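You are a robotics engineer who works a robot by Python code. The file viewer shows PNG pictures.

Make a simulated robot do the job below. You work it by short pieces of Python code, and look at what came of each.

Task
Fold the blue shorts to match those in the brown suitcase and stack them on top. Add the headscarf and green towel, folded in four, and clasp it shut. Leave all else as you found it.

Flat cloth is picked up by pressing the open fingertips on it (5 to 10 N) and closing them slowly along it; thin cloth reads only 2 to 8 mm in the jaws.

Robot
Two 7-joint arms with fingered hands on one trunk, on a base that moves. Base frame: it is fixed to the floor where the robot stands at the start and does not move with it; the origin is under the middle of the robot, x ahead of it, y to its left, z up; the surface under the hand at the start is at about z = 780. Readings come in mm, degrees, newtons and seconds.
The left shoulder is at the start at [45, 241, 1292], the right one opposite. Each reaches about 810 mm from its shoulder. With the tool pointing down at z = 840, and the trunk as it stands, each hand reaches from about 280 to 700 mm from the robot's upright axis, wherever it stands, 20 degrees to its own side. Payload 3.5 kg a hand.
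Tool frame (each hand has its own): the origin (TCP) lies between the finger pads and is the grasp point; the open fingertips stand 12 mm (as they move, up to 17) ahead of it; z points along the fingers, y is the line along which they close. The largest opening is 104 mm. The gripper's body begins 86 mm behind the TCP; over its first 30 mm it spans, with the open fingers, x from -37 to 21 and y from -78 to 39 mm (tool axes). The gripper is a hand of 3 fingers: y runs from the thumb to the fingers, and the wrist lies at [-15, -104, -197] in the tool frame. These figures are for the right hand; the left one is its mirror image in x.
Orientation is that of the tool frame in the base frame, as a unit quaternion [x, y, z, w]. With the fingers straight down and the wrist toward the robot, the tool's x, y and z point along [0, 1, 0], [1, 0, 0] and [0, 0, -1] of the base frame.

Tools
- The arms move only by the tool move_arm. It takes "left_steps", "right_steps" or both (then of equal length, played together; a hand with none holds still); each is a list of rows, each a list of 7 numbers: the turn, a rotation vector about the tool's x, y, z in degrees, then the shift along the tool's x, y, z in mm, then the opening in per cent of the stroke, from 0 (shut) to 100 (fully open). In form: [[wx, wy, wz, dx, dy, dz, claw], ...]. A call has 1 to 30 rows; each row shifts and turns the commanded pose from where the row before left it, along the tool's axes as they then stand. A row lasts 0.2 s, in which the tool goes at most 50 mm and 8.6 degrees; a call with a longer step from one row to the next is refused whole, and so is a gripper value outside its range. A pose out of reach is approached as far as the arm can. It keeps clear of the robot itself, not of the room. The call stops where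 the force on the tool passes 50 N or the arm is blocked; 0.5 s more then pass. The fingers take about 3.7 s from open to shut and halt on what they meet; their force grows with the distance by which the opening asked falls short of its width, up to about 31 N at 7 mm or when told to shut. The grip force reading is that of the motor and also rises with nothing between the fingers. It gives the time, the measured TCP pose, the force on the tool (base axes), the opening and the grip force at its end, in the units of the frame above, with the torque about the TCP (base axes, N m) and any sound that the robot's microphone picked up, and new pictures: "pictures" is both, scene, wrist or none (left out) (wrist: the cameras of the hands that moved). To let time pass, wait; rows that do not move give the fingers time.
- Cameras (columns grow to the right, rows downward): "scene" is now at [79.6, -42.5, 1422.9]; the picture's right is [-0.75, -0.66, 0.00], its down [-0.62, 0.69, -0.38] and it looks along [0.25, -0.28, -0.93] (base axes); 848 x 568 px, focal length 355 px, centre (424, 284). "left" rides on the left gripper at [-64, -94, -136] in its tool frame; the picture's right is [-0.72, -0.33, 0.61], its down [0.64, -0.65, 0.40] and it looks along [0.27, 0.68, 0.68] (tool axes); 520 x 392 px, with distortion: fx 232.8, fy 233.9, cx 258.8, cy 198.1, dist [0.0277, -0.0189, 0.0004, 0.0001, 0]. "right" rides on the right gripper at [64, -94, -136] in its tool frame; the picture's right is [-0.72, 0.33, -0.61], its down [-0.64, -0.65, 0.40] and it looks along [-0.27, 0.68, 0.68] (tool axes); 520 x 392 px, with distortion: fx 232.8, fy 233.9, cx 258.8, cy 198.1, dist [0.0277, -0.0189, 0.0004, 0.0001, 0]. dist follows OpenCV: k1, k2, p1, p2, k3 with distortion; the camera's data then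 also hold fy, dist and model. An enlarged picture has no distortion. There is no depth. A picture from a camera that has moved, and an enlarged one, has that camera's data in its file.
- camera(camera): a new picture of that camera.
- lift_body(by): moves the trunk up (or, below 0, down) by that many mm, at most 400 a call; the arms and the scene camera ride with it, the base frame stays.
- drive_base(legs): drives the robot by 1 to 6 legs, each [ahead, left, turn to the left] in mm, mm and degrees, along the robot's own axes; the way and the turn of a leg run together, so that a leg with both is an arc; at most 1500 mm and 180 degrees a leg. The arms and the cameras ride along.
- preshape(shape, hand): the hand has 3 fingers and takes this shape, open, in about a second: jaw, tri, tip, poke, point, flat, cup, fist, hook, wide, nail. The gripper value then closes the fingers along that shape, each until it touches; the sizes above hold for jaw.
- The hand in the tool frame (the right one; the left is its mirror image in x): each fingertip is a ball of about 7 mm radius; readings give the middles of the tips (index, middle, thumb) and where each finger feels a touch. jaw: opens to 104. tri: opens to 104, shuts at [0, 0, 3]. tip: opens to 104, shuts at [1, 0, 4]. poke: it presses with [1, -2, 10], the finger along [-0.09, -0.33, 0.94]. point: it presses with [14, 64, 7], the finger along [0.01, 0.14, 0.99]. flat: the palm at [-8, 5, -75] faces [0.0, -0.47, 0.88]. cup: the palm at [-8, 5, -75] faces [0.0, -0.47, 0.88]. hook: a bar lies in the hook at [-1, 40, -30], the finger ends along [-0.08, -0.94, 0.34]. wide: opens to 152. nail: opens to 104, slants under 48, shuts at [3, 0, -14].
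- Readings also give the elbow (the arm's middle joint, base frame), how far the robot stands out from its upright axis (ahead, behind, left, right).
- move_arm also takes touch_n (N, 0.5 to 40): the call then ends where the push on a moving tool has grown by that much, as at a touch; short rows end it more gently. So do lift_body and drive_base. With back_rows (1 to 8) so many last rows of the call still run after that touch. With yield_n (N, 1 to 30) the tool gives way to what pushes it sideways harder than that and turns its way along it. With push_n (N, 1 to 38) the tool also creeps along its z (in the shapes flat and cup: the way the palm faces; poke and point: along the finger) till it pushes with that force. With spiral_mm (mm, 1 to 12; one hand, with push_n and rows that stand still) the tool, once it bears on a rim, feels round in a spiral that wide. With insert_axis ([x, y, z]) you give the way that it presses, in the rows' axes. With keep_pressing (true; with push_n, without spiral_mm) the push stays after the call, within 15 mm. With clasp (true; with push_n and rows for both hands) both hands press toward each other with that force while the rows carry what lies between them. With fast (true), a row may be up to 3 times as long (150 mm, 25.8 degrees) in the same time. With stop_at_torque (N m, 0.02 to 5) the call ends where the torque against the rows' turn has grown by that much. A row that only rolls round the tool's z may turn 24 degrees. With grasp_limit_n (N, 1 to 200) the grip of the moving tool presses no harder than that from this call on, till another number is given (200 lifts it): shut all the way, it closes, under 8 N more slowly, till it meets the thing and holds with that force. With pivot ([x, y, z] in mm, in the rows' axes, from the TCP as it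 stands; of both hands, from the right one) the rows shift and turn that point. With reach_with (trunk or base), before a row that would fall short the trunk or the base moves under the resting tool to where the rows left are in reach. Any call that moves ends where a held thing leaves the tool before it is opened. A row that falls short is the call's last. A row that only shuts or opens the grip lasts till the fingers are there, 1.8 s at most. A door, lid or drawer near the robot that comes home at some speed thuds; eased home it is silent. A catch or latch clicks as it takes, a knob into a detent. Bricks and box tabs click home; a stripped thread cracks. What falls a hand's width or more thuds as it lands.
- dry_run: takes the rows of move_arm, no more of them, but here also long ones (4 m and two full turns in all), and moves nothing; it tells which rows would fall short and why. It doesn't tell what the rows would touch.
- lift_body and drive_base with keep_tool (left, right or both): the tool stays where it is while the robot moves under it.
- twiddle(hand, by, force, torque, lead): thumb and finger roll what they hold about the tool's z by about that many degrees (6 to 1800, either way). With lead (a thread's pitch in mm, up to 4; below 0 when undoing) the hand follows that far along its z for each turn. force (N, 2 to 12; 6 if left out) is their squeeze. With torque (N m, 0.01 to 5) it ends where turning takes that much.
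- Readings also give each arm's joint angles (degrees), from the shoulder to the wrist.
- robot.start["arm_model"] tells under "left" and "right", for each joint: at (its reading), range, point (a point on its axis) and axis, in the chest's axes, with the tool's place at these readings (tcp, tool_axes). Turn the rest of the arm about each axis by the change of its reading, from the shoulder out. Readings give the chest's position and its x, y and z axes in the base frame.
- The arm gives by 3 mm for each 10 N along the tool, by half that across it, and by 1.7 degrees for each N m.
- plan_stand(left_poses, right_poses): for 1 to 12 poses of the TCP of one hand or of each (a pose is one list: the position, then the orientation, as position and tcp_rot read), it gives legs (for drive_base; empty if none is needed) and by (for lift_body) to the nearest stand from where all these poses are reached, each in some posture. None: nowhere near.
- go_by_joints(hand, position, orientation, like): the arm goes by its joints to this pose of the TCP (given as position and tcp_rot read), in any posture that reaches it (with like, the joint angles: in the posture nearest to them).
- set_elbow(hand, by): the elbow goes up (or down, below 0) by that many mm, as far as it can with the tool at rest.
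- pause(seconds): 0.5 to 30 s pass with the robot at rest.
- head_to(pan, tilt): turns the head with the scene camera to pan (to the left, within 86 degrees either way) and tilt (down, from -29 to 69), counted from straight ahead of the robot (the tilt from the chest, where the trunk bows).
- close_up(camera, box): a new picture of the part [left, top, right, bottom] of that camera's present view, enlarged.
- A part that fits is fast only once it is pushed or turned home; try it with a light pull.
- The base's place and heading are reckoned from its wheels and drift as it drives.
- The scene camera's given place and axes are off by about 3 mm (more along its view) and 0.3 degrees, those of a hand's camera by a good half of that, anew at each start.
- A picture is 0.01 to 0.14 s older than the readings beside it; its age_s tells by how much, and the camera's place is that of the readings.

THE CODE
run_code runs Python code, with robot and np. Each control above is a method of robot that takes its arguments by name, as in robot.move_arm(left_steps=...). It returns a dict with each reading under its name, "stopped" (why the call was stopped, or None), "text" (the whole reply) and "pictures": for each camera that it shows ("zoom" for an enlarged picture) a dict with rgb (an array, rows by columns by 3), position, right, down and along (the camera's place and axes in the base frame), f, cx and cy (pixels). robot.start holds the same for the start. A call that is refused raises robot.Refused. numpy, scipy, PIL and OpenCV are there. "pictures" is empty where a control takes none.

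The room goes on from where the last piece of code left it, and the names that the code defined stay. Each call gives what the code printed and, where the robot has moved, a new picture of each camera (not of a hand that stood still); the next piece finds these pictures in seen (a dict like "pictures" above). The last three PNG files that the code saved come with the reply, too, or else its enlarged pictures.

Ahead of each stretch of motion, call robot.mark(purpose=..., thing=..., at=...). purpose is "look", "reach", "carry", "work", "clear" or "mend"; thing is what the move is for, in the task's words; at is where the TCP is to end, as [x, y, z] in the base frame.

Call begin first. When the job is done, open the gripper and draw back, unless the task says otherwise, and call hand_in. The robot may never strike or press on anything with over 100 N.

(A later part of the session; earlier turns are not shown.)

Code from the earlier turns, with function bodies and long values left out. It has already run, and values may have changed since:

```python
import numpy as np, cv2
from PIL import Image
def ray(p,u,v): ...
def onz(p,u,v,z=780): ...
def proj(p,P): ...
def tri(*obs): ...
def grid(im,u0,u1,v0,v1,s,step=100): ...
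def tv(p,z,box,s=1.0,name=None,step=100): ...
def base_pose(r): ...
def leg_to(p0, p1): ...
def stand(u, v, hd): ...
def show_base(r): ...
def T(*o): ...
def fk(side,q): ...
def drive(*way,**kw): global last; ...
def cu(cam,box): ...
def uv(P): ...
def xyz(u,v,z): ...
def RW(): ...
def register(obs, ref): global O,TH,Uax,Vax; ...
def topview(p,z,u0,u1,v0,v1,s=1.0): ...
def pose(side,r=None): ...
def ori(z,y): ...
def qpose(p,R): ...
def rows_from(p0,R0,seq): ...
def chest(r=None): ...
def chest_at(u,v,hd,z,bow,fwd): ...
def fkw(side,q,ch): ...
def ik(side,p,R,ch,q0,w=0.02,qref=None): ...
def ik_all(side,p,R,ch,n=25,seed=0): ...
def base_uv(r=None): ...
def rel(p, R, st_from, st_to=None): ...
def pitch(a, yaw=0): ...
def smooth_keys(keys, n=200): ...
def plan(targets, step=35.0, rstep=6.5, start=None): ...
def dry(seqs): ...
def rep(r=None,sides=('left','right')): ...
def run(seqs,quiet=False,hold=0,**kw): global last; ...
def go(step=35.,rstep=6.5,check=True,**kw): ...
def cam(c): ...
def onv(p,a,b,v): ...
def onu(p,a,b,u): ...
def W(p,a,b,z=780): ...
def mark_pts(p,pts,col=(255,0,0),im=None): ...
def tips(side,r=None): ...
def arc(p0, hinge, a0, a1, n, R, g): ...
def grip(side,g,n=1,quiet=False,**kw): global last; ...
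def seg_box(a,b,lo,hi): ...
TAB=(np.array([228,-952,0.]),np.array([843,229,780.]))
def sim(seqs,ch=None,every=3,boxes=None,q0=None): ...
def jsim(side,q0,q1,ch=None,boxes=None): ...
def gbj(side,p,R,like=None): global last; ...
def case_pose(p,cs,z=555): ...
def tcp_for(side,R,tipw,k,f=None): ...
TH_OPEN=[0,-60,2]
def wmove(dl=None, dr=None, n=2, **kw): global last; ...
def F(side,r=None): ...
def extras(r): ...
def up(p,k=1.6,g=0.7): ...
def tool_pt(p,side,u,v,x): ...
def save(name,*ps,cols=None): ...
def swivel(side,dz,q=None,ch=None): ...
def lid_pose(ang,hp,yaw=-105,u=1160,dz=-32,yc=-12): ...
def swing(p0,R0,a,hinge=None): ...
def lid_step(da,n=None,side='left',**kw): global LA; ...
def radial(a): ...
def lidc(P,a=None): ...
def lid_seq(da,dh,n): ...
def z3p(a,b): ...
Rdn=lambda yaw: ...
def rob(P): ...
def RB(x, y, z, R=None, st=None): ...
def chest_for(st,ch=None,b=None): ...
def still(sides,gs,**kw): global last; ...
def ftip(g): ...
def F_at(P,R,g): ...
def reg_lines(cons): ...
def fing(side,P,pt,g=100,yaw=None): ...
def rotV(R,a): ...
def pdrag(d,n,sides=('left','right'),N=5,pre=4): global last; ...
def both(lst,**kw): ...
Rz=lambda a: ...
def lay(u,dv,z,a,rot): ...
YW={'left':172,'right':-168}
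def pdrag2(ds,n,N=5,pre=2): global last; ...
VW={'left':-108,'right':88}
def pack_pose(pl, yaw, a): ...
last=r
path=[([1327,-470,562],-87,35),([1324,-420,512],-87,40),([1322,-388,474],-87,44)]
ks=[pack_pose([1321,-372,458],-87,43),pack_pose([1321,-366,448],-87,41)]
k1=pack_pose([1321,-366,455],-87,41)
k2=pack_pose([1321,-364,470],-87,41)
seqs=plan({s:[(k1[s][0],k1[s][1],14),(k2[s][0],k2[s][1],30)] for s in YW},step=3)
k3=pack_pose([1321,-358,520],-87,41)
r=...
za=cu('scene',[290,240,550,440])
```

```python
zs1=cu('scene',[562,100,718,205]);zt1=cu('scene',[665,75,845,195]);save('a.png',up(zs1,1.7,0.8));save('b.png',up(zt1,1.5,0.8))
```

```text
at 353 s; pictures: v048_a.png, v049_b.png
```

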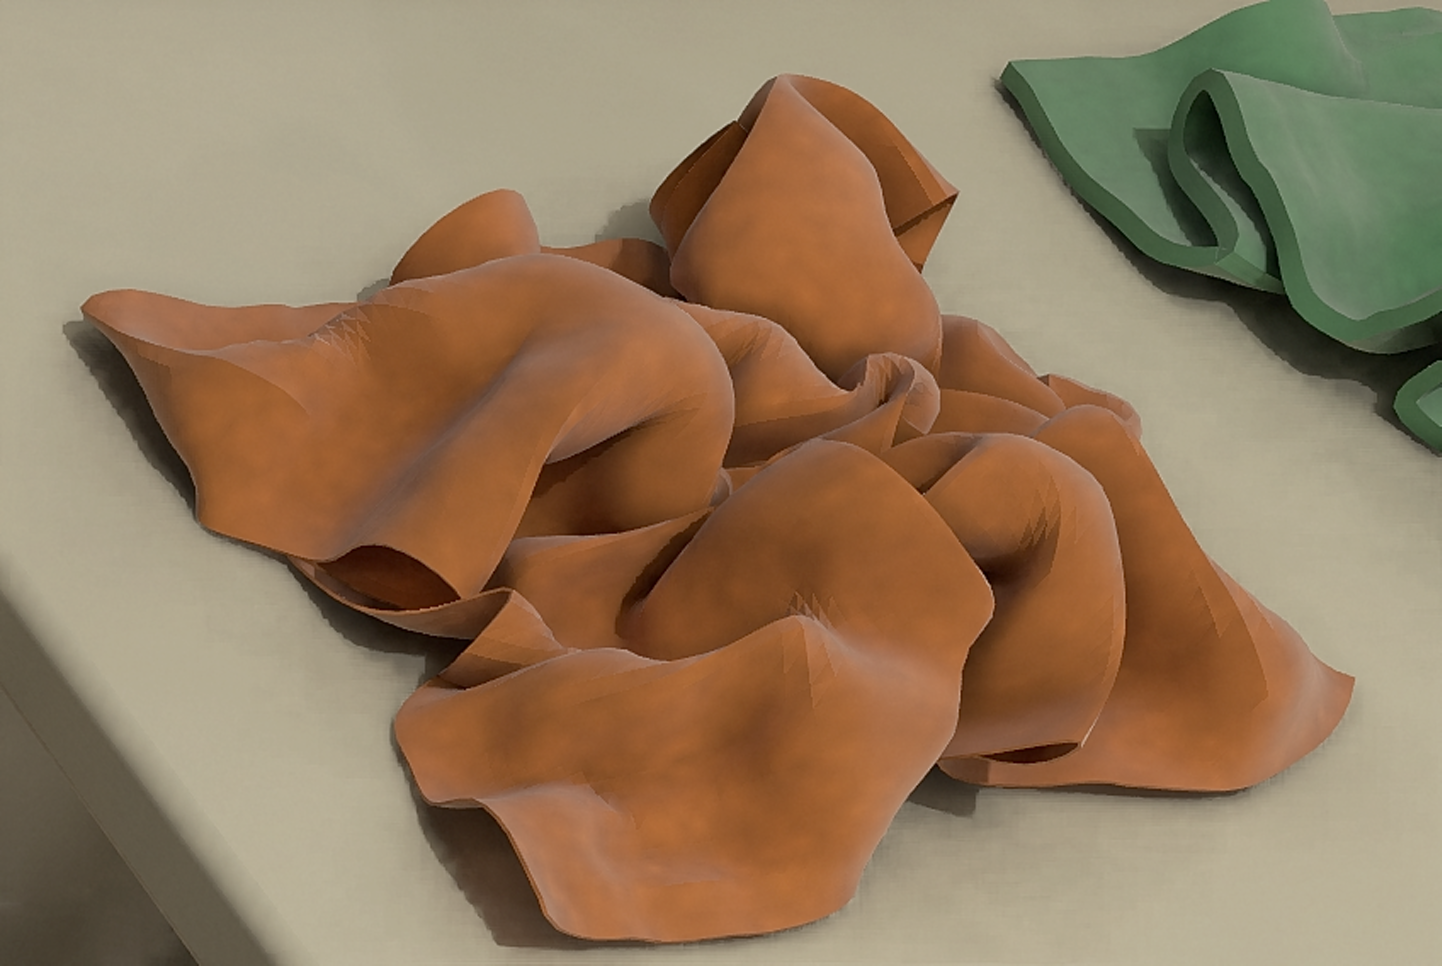

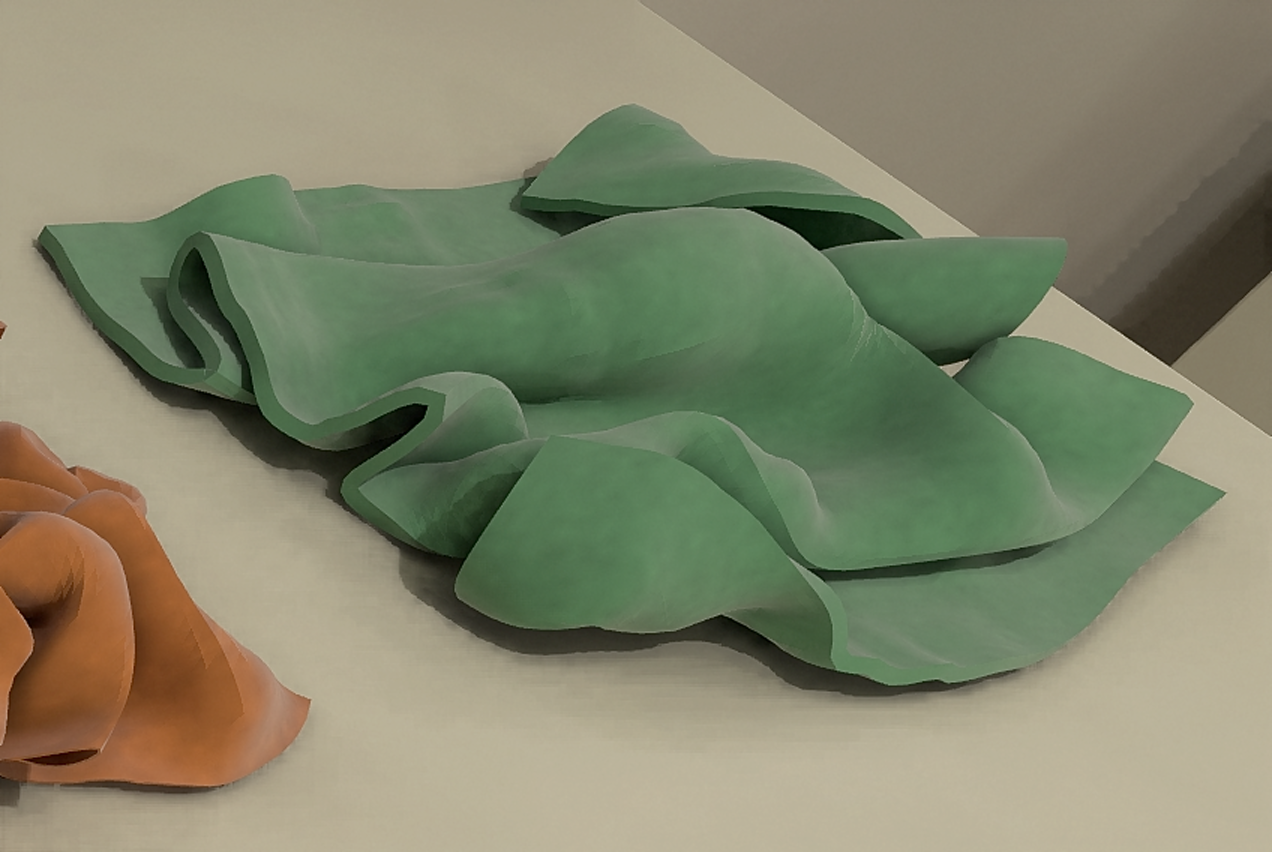

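```python
import inspect
print(base_uv())
print(pose('left')[0],pose('right')[0])
```

```text
[1295.    84.8  -94.3]
[1399.7 -360.5  680.6] [1074.3 -368.8  699.6]
at 353 s; pictures: none, as the robot has not moved
```

```python
import builtins
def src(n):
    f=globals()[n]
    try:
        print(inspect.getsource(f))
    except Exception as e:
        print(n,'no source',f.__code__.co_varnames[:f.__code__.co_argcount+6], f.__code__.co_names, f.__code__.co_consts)
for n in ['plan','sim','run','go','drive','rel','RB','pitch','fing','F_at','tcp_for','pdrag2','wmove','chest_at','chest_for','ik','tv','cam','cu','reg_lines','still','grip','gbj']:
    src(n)
print(YW,VW,TH_OPEN)
ps=cam('scene'); save('s.png',up(ps,1.6))
```

```text
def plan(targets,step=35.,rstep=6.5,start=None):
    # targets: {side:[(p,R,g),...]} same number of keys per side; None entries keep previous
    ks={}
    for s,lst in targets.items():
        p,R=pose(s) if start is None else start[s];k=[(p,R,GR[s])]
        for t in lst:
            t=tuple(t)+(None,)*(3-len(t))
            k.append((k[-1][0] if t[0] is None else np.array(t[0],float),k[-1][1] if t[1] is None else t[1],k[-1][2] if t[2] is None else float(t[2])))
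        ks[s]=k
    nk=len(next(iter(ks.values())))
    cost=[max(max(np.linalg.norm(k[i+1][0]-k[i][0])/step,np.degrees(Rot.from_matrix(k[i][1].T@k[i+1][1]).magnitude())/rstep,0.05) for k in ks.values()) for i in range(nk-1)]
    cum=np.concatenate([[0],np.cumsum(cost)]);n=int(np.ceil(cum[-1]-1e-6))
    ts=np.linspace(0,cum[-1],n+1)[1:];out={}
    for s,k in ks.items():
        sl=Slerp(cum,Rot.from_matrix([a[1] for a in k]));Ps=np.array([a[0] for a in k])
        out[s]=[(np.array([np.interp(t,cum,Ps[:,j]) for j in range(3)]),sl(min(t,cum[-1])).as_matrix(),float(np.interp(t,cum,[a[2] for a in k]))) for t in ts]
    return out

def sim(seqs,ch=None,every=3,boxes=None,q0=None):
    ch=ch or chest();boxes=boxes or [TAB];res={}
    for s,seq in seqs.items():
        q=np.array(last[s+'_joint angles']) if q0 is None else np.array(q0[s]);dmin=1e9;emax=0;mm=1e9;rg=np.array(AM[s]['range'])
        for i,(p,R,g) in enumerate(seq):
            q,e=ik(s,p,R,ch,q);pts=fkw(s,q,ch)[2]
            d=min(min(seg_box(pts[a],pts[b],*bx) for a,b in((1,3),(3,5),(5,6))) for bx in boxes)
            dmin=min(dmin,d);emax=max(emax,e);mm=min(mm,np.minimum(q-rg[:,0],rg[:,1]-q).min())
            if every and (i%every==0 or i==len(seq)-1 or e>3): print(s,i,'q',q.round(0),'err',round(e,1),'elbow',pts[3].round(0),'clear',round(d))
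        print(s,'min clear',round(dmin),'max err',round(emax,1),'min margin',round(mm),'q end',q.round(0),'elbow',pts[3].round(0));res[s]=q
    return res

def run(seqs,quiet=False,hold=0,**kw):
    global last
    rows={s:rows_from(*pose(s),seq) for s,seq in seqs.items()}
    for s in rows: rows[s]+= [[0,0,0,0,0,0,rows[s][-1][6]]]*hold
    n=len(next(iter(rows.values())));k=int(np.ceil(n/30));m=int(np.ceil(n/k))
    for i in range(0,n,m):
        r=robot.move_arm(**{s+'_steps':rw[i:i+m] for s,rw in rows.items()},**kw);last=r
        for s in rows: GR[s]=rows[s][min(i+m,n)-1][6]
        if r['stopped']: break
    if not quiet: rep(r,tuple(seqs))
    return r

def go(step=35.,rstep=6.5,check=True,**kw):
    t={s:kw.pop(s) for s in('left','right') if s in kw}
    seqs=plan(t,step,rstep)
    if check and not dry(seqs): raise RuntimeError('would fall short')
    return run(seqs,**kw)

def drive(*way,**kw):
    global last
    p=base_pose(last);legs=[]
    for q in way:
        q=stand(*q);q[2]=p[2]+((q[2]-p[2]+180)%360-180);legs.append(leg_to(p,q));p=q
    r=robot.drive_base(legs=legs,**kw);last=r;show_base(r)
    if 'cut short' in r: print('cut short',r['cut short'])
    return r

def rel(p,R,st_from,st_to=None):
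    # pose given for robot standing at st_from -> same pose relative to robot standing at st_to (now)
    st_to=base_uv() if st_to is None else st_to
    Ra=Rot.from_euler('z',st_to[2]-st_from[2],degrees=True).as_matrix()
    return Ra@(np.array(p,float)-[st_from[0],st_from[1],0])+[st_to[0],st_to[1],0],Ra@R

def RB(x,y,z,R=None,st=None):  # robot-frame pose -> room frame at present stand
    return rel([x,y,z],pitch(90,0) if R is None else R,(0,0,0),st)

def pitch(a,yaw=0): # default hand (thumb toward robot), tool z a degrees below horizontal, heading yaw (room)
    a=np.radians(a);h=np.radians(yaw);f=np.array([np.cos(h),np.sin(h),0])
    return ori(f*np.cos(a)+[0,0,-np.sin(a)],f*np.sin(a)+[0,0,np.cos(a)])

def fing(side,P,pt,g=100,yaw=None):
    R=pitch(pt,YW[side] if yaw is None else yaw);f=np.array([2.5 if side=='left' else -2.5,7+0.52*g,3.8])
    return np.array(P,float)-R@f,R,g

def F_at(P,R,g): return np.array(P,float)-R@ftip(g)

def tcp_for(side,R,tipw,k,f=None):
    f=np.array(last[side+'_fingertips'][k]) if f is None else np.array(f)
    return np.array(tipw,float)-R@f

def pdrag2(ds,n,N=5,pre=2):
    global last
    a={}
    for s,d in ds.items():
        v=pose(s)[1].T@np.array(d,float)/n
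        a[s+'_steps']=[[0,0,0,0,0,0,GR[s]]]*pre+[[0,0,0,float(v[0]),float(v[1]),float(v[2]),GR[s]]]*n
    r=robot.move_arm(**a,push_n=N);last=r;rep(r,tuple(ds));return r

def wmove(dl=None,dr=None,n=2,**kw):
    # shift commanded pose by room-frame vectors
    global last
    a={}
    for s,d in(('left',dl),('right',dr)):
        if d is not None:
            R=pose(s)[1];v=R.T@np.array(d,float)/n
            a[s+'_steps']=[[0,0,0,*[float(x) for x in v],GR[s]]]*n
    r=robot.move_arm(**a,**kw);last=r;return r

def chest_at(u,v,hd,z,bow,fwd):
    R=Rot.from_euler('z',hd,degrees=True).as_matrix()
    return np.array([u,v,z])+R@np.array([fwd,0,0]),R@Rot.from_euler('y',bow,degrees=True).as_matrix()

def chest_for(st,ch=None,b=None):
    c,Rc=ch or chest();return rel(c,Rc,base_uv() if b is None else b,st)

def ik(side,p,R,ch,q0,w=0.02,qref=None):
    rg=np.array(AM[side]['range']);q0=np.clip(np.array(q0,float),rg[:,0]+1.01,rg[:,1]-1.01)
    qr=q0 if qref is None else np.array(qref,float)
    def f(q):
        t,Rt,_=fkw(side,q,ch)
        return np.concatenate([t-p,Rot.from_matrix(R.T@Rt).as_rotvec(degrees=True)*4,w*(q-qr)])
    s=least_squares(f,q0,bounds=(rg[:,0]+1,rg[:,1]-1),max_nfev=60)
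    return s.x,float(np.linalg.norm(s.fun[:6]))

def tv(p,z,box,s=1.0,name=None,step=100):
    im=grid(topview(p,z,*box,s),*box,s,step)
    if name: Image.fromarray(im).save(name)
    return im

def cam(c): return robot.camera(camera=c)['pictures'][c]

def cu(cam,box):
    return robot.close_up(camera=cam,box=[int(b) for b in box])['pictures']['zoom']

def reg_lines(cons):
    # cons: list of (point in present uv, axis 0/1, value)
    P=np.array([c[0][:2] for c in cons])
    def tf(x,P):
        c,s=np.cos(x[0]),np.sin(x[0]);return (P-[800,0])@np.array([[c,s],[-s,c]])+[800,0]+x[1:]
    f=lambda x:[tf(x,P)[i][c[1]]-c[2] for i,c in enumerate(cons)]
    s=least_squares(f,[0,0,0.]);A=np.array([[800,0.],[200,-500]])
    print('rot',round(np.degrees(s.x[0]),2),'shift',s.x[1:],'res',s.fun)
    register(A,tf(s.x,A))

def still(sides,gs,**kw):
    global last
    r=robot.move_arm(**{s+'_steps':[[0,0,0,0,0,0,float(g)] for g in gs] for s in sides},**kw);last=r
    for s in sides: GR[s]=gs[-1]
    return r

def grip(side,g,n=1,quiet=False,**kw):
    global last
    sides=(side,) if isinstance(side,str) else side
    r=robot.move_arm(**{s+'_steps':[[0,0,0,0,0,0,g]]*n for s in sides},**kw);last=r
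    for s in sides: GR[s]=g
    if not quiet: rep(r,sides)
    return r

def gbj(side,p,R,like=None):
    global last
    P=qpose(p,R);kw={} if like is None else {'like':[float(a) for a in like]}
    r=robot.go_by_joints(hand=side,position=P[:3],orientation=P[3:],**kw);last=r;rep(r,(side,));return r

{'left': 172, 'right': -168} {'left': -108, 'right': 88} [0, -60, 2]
at 353 s; pictures: v050_s.png
```

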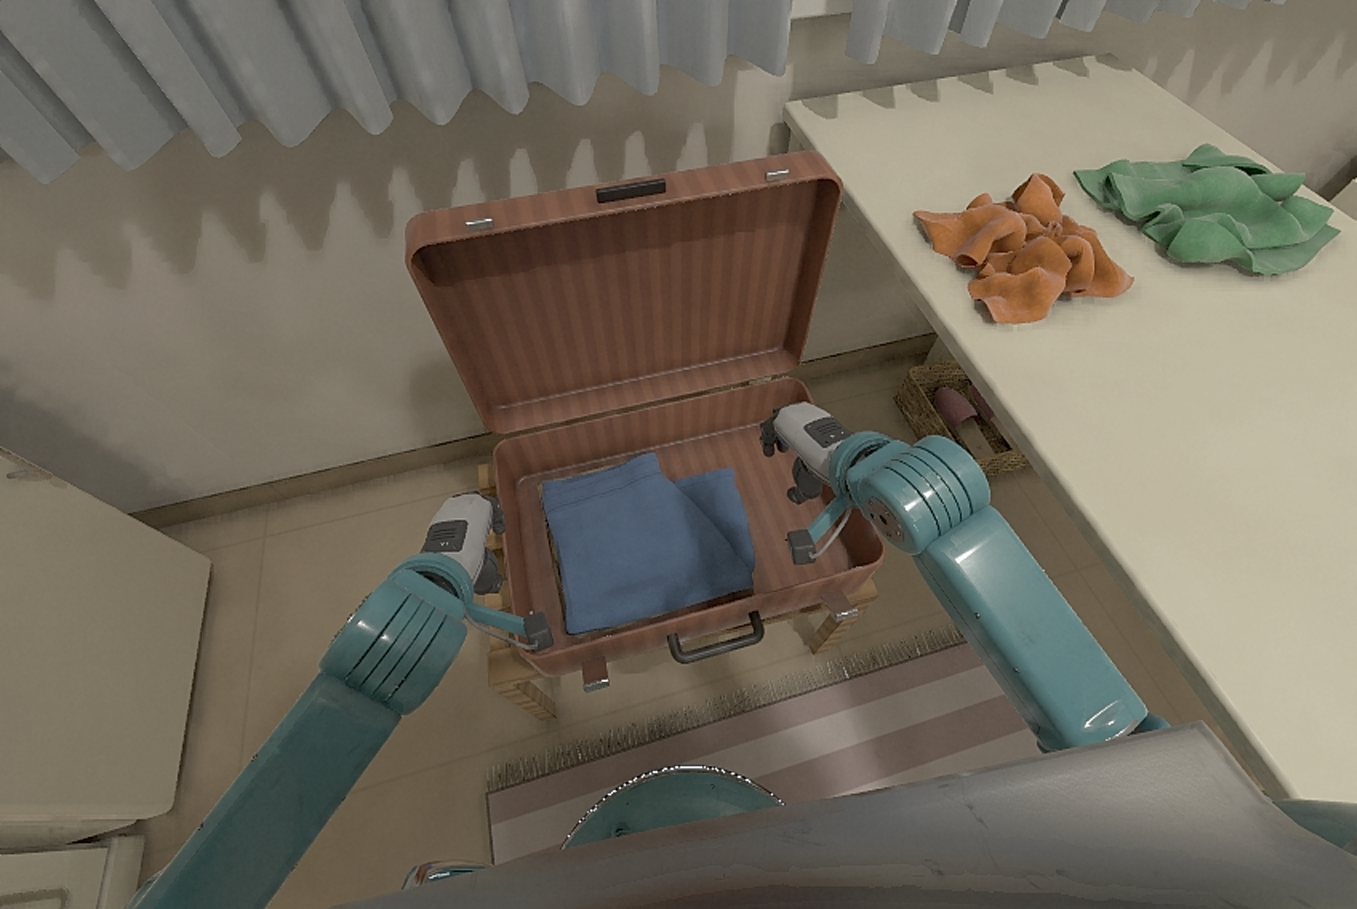

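```python
zs=cu('scene',[560,95,720,210]); zt=cu('scene',[660,75,848,190])
print(zs['rgb'].shape, zt['rgb'].shape)
save('zs.png',up(zs,1.7)); save('zt.png',up(zt,1.7))
Image.fromarray(tv(ps,790,(220,880,-760,-360),2.0,step=50)).save('tv.png')
```

```text
(568, 848, 3) (568, 848, 3)
at 353 s; pictures: v051_zs.png, v052_zt.png, tv.png
```

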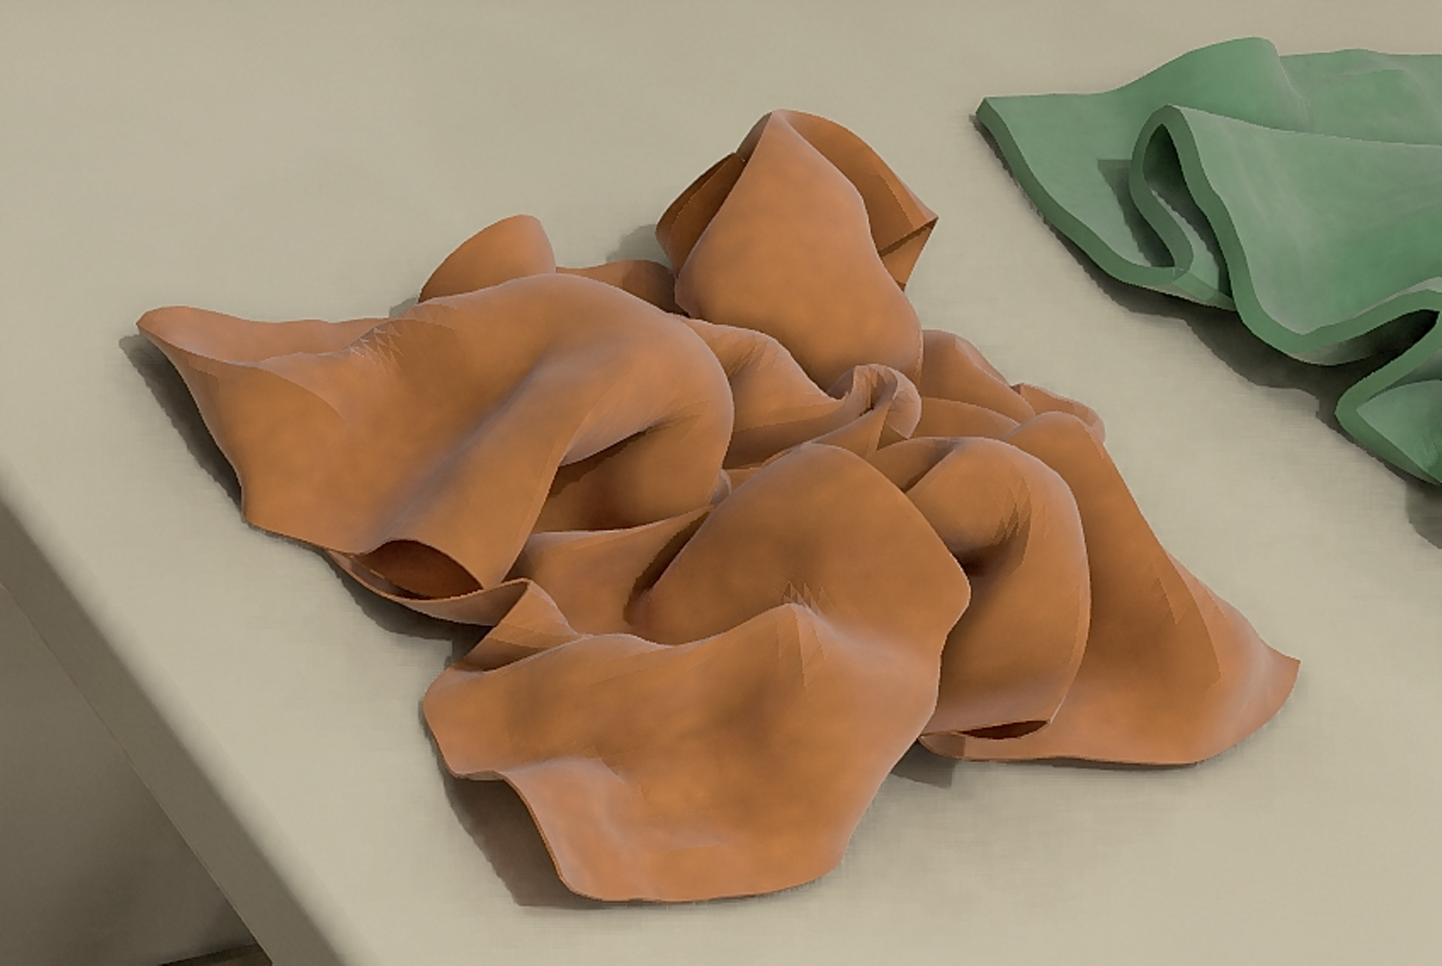

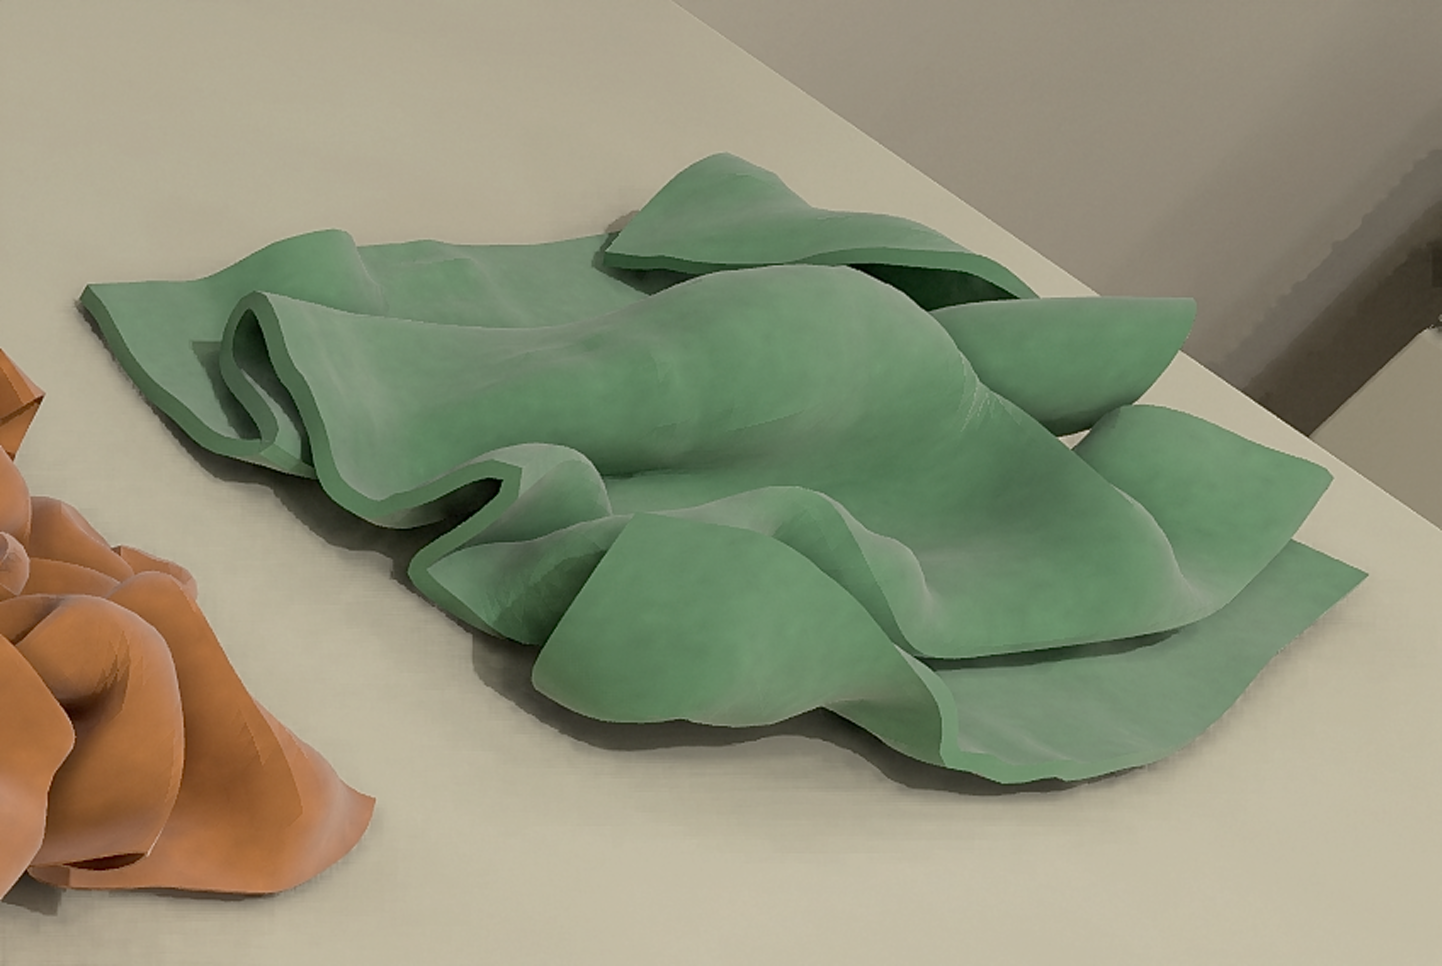

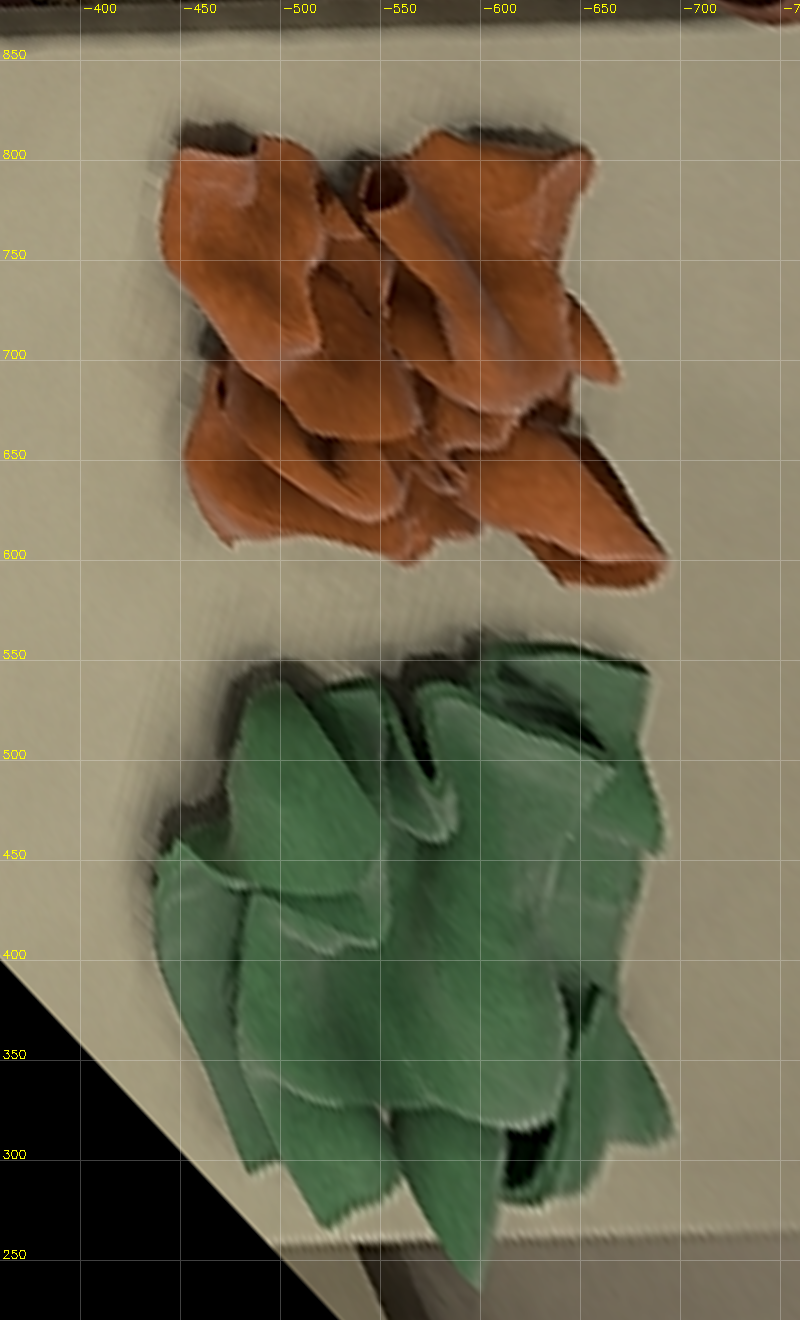

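```python
print({k:v for k,v in last.items() if k not in('pictures','text') and 'left' not in k and 'right' not in k})
print(last['text'][:1500])
print(chest(),TAB)
S1=W(zs,570/1.7,885/1.7,803);S3=W(zs,1300/1.7,660/1.7,795);print(S1,S3)
Cp=(1090,35,-128)
chp=chest_for(Cp)
preL=(np.array([860,-350,960.]),pitch(70,-125));preR=(np.array([650,-330,960.]),pitch(70,-100))
tl=rel(*preL,Cp);tr=rel(*preR,Cp);print(tl[0],tr[0])
sq=plan({'left':[(pose('left')[0]+[0,0,120],None,40),(*tl,50)],'right':[(pose('right')[0]+[30,0,130],None,40),(*tr,50)]})
qq=sim(sq,every=2);print(dry(sq))
st={'left':preL,'right':preR}
s2=plan({'left':[(np.array([785,-465,790.]),pitch(80,-125),50)],'right':[(np.array([620,-480,786.]),pitch(80,-85),50)]},start=st)
sim(s2,ch=chp,q0=qq,every=2)
```

```text
{'stopped': None, 't': 352.8, 'robot x, y, heading': [1182.8, -449.2, -122.0], 'stands out': [530.0, 240.0, 410.0, 390.0], 'chest position': [1142.4, -511.3, 1116.4], 'chest axes': [[-0.521, -0.8272, -0.2103], [0.8462, -0.5329, 0.0], [-0.1121, -0.1779, 0.9776]], 'head pan, tilt': [-9.9, 58.0], 'stops so far': 1}
t: 352.8
left_position: [1068.8, -892.2, 680.6]
left_tcp_rot: [0.956, -0.279, -0.026, 0.082]
left_ft_force: [0.0, 0.1, -0.4]
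left_ft_torque: [-0.02, -0.01, -0.01]
left_opening: 39.7
left_grip_force: 0.1
left_shape: jaw
left_fingertips: [[-5.4, 28.0, 3.8], [10.8, 28.1, 3.4], [0.1, -27.5, 3.0]]
left_joint angles: [7.3, 23.1, -36.8, 120.5, -17.0, -67.6, 46.6]
left_elbow: [1423.0, -710.0, 827.0]
right_position: [776.7, -748.5, 699.6]
right_tcp_rot: [0.977, -0.194, -0.017, 0.085]
right_ft_force: [0.3, -0.4, -1.8]
right_ft_torque: [-0.13, 0.06, -0.04]
right_opening: 40.3
right_grip_force: 0.2
right_shape: jaw
right_fingertips: [[5.5, 27.6, 4.2], [-11.7, 28.3, 3.7], [0.1, -27.8, 2.9]]
right_joint angles: [4.7, 18.0, -16.6, 120.1, 3.5, -61.3, 15.7]
right_elbow: [862.0, -345.0, 822.0]
left joints allow a turn about the tool's z of: [290.0, -50.0]
right joints allow a turn about the tool's z of: [30.0, -270.0]
trunk travel left (down, up): [-210.0, 544.0]
robot x, y, heading: [1182.8, -449.2, -122.0]
stands out: [530.0, 240.0, 410.0, 390.0]
chest position: [1142.4, -511.3, 1116.4]
chest axes: [[-0.521, -0.8272, -0.2103], [0.8462, -0.5329, 0.0], [-0.1121, -0.1779, 0.9776]]
head pan, tilt: [-9.9, 58.0]
stops so far: 1
(array([1288.1,   11.1, 1116.4]), array([[-0.1,  1. , -0. ],
       [-1. , -0.1, -0.2],
       [-0.2,  0. ,  1. ]])) (array([ 228., -952.,    0.]), array([843., 229., 780.]))
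[ 818.4 -440.9  803. ] [ 613.8 -468.8  795. ]
[1317.  -363.1  960. ] [1131.1 -462.8  960. ]
left 0 q [  9.  23. -36. 126. -15. -74.  44.] err 0.0 elbow [1629.  -42.  828.] clear 585
left 2 q [ 14.  22. -35. 135. -11. -87.  40.] err 0.0 elbow [1621.  -66.  827.] clear 596
left 4 q [  22.   16.  -37.  141.  -13. -100.   36.] err 0.0 elbow [1586. -105.  825.] clear 592
left 6 q [  32.    7.  -43.  142.  -20. -113.   34.] err 0.0 elbow [1531. -152.  836.] clear 581
left 8 q [  33.  -14.  -42.  140.  -39. -114.   16.] err 0.0 elbow [1426. -142.  850.] clear 574
left min clear 574 max err 0.0 min margin 1 q end [  33.  -14.  -42.  140.  -39. -114.   16.] elbow [1426. -142.  850.]
right 0 q [  7.  17. -17. 125.   4. -69.  16.] err 0.0 elbow [965.  16. 820.] clear 129
right 2 q [ 14.  15. -18. 134.   4. -85.  16.] err 0.0 elbow [976. -23. 820.] clear 139
right 4 q [ 25.  13. -18. 135.  10. -94.  14.] err 0.0 elbow [981. -77. 830.] clear 147
right 6 q [ 36.  12. -15. 130.  19. -94.   9.] err 0.0 elbow [ 981. -128.  851.] clear 155
right 8 q [ 46.  11. -13. 123.  28. -93.   4.] err 0.0 elbow [ 982. -173.  880.] clear 171
right min clear 129 max err 0.0 min margin 7 q end [ 46.  11. -13. 123.  28. -93.   4.] elbow [ 982. -173.  880.]
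DRY: every row is in reach
True
left 0 q [  31.  -12.  -39.  136.  -35. -108.   18.] err 0.0 elbow [1087. -226.  843.] clear 245
left 2 q [ 29.  -9. -33. 126. -28. -98.  21.] err 0.0 elbow [1103. -231.  836.] clear 237
left 4 q [ 29.  -8. -28. 115. -23. -89.  24.] err 0.0 elbow [1108. -240.  836.] clear 195
left 6 q [ 32.  -7. -25. 101. -19. -80.  26.] err 0.0 elbow [1103. -255.  841.] clear 149
left min clear 149 max err 0.0 min margin 7 q end [ 32.  -7. -25. 101. -19. -80.  26.] elbow [1103. -255.  841.]
right 0 q [ 46.  10. -15. 116.  28. -88.   0.] err 0.0 elbow [690.  -8. 879.] clear 99
right 2 q [ 47.   8. -18. 101.  30. -79.  -7.] err 0.0 elbow [694. -21. 883.] clear 103
right 4 q [ 52.   5. -20.  82.  33. -70. -17.] err 0.0 elbow [696. -47. 899.] clear 119
right 6 q [ 61.   0. -21.  55.  38. -59. -30.] err 0.0 elbow [699. -87. 933.] clear 145
right min clear 99 max err 0.0 min margin 23 q end [ 61.   0. -21.  55.  38. -59. -30.] elbow [699. -87. 933.]
at 353 s; pictures: scene
```

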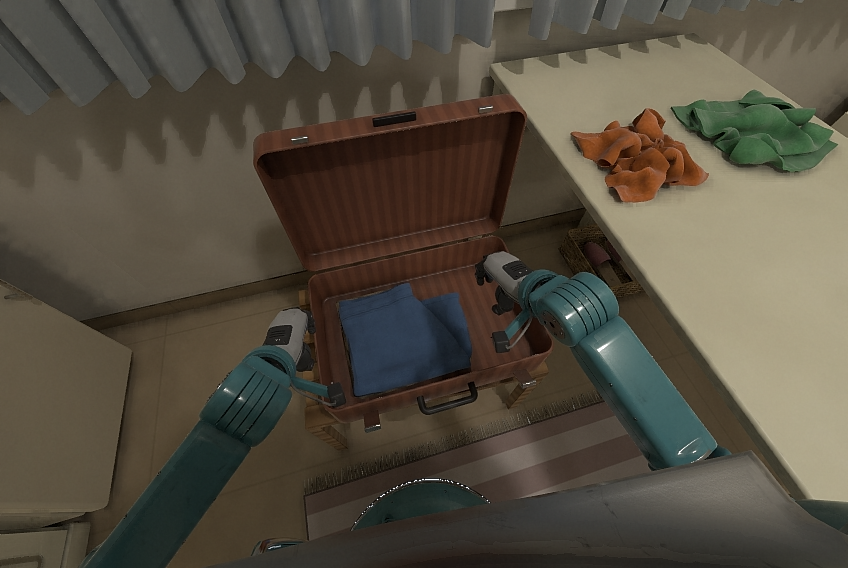

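```python
tl=RB(540,250,920,pitch(62,-8));tr=RB(600,-230,950,pitch(62,18))
sq=plan({'left':[(pose('left')[0]+[10,-20,110],None,42),(*tl,50)],'right':[(pose('right')[0]+[10,-20,130],None,42),(*tr,50)]})
qq=sim(sq,every=0);ok=dry(sq)
if ok:
    robot.mark(purpose='reach',thing='headscarf',at=list(xyz(*rel(*tr,base_uv(),Cp)[0])))
    r=run(sq)
    print(uv(last['right_elbow']),uv(last['left_elbow']))
```

```text
left min clear 587 max err 0.0 min margin 6 q end [ 24.  40.  -9. 135.  22. -70.  29.] elbow [1711. -119.  890.]
right min clear 120 max err 0.0 min margin 11 q end [ 38.  22.  -3. 119.  32. -76.   2.] elbow [ 923. -130.  874.]
DRY: every row is in reach
left p [1503.7 -472.6  920.6] z [-0.1  -0.46 -0.88] y [-0.19 -0.86  0.47] F [0.5 0.7 0.3] open 50.5 grip 0.0 elb [1713. -120.  893.] q [ 25.  41.  -9. 134.  22. -70.  29.]
right p [1019.1 -495.2  950.7] z [ 0.11 -0.46 -0.88] y [ 0.21 -0.86  0.47] F [ 0.2 -0.9 -0.5] open 51.3 grip 0.0 elb [ 923. -128.  874.] q [ 38.  22.  -3. 120.  32. -76.   2.]
t 355.2 stopped None {"left joints allow a turn about the tool's z of": [240.0, -100.0], "right joints allow a turn about the tool's z of": [120.0, -200.0], 'stops so far': 1}
[ 922.6 -128.2  874. ] [1713.2 -120.3  893. ]
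at 355 s; pictures: scene, right, left
```

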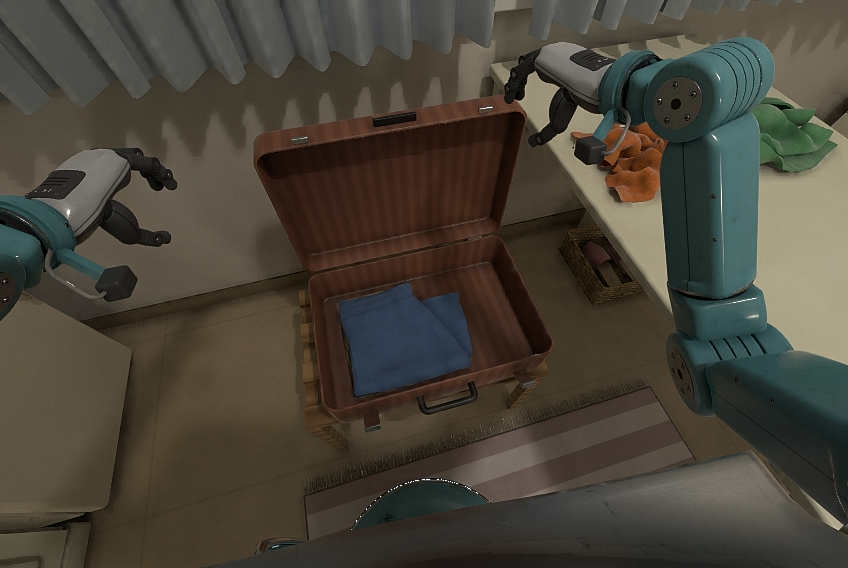

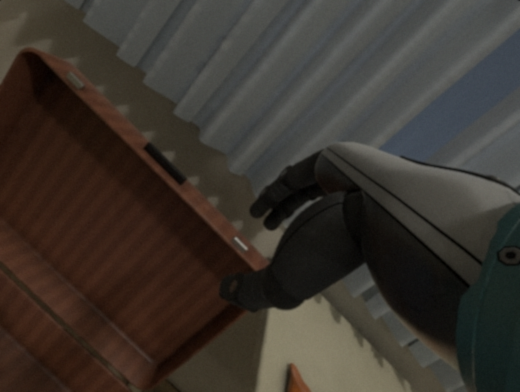

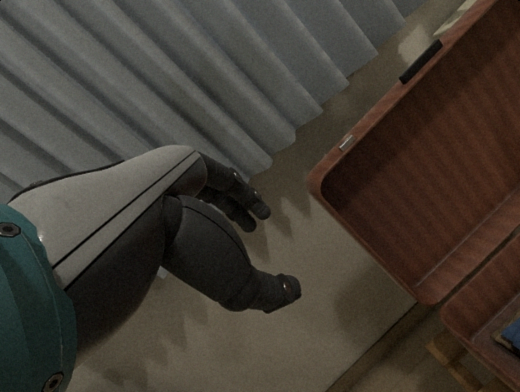

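```python
p0=seen['scene']
print(W(p0,516,404,0),W(p0,337,447,0),W(p0,537,372,380))
foot=W(p0,516,404,0)
print(np.linalg.norm(foot[:2]-np.array(Cp[:2])))
zs0=zs;ps0=ps
if np.linalg.norm(foot[:2]-np.array(Cp[:2]))>290:
    r=drive(Cp)
    print(base_uv())
    ps=r['pictures']['scene']
    Image.fromarray(tv(ps,780,(180,1000,-1000,0),1.1,step=100)).save('tv.png')
```

```text
[ 888.1 -296.2    0. ] [1500.7 -314.2    0. ] [ 922.4 -292.8  380. ]
387.8552501001906
base uv [1089.6   32.9] hd -129.4 stopped None
[1089.6   32.9 -129.4]
at 357 s; pictures: scene, right, left, tv.png
```

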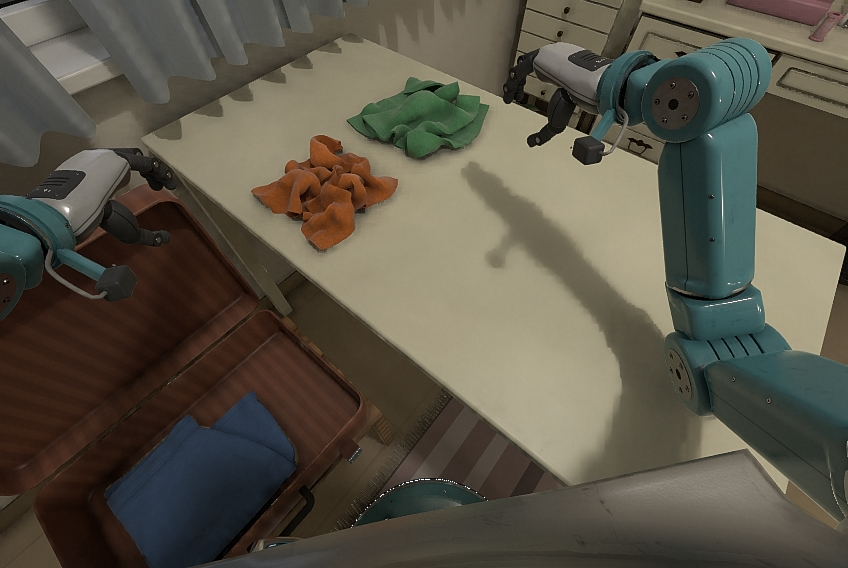

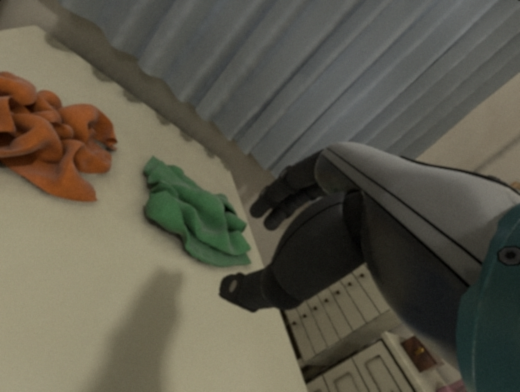

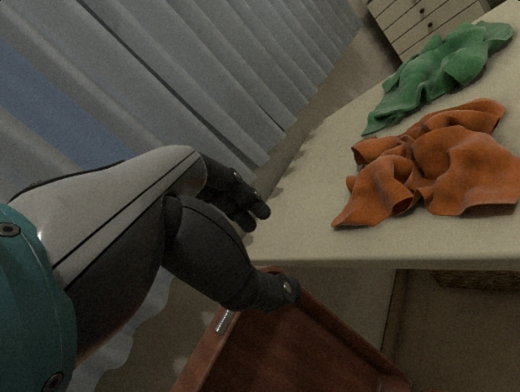

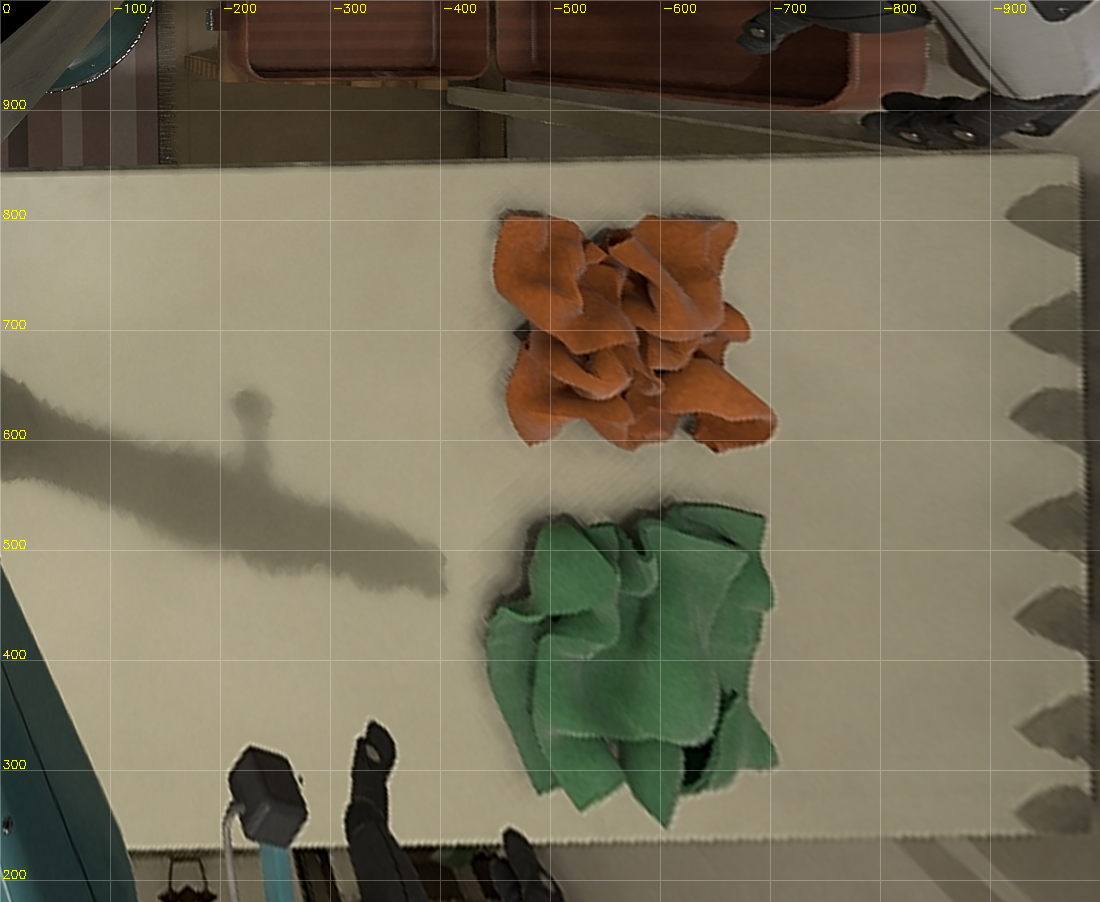

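```python
ps=seen['scene']
print(W(ps,840,270),W(ps,822,345),W(ps,846,247),W(ps,143,138),W(ps,355,33))
reg_lines([(np.array([845.5,0,780]),0,843),(np.array([853,-500,780]),0,843),(np.array([229,-150,780]),0,228),(np.array([236,-550,780]),0,228),(W(ps,840,270),1,229),(W(ps,822,345),1,229)])
print(base_uv(),W(ps,143,138),W(ps,355,33))
zs=cu('scene',[235,125,415,255]);zl=cu('left',[400,90,520,230]);zr=cu('right',[0,70,140,215])
save('zs.png',up(zs,1.7));save('zl.png',up(zl,2.4));save('zr.png',up(zr,2.4))
```

```text
[285.6 206.2 780. ] [452.  210.1 780. ] [224.6 205.4 780. ] [ 854.  -974.6  780. ] [ 237.1 -976.3  780. ]
rot -0.87 shift [-0.9 14.4] res [ 1.6  1.6 -2.1 -1.1 -0.7  0.7]
TH -26.79 O [-14.9  52.7   0. ] res [array([-0.,  0.]), array([0., 0.])]
[1089.2   42.9 -130.3] [ 838.3 -960.9  780. ] [ 221.5 -953.2  780. ]
at 357 s; pictures: v053_zs.png, v054_zl.png, v055_zr.png
```

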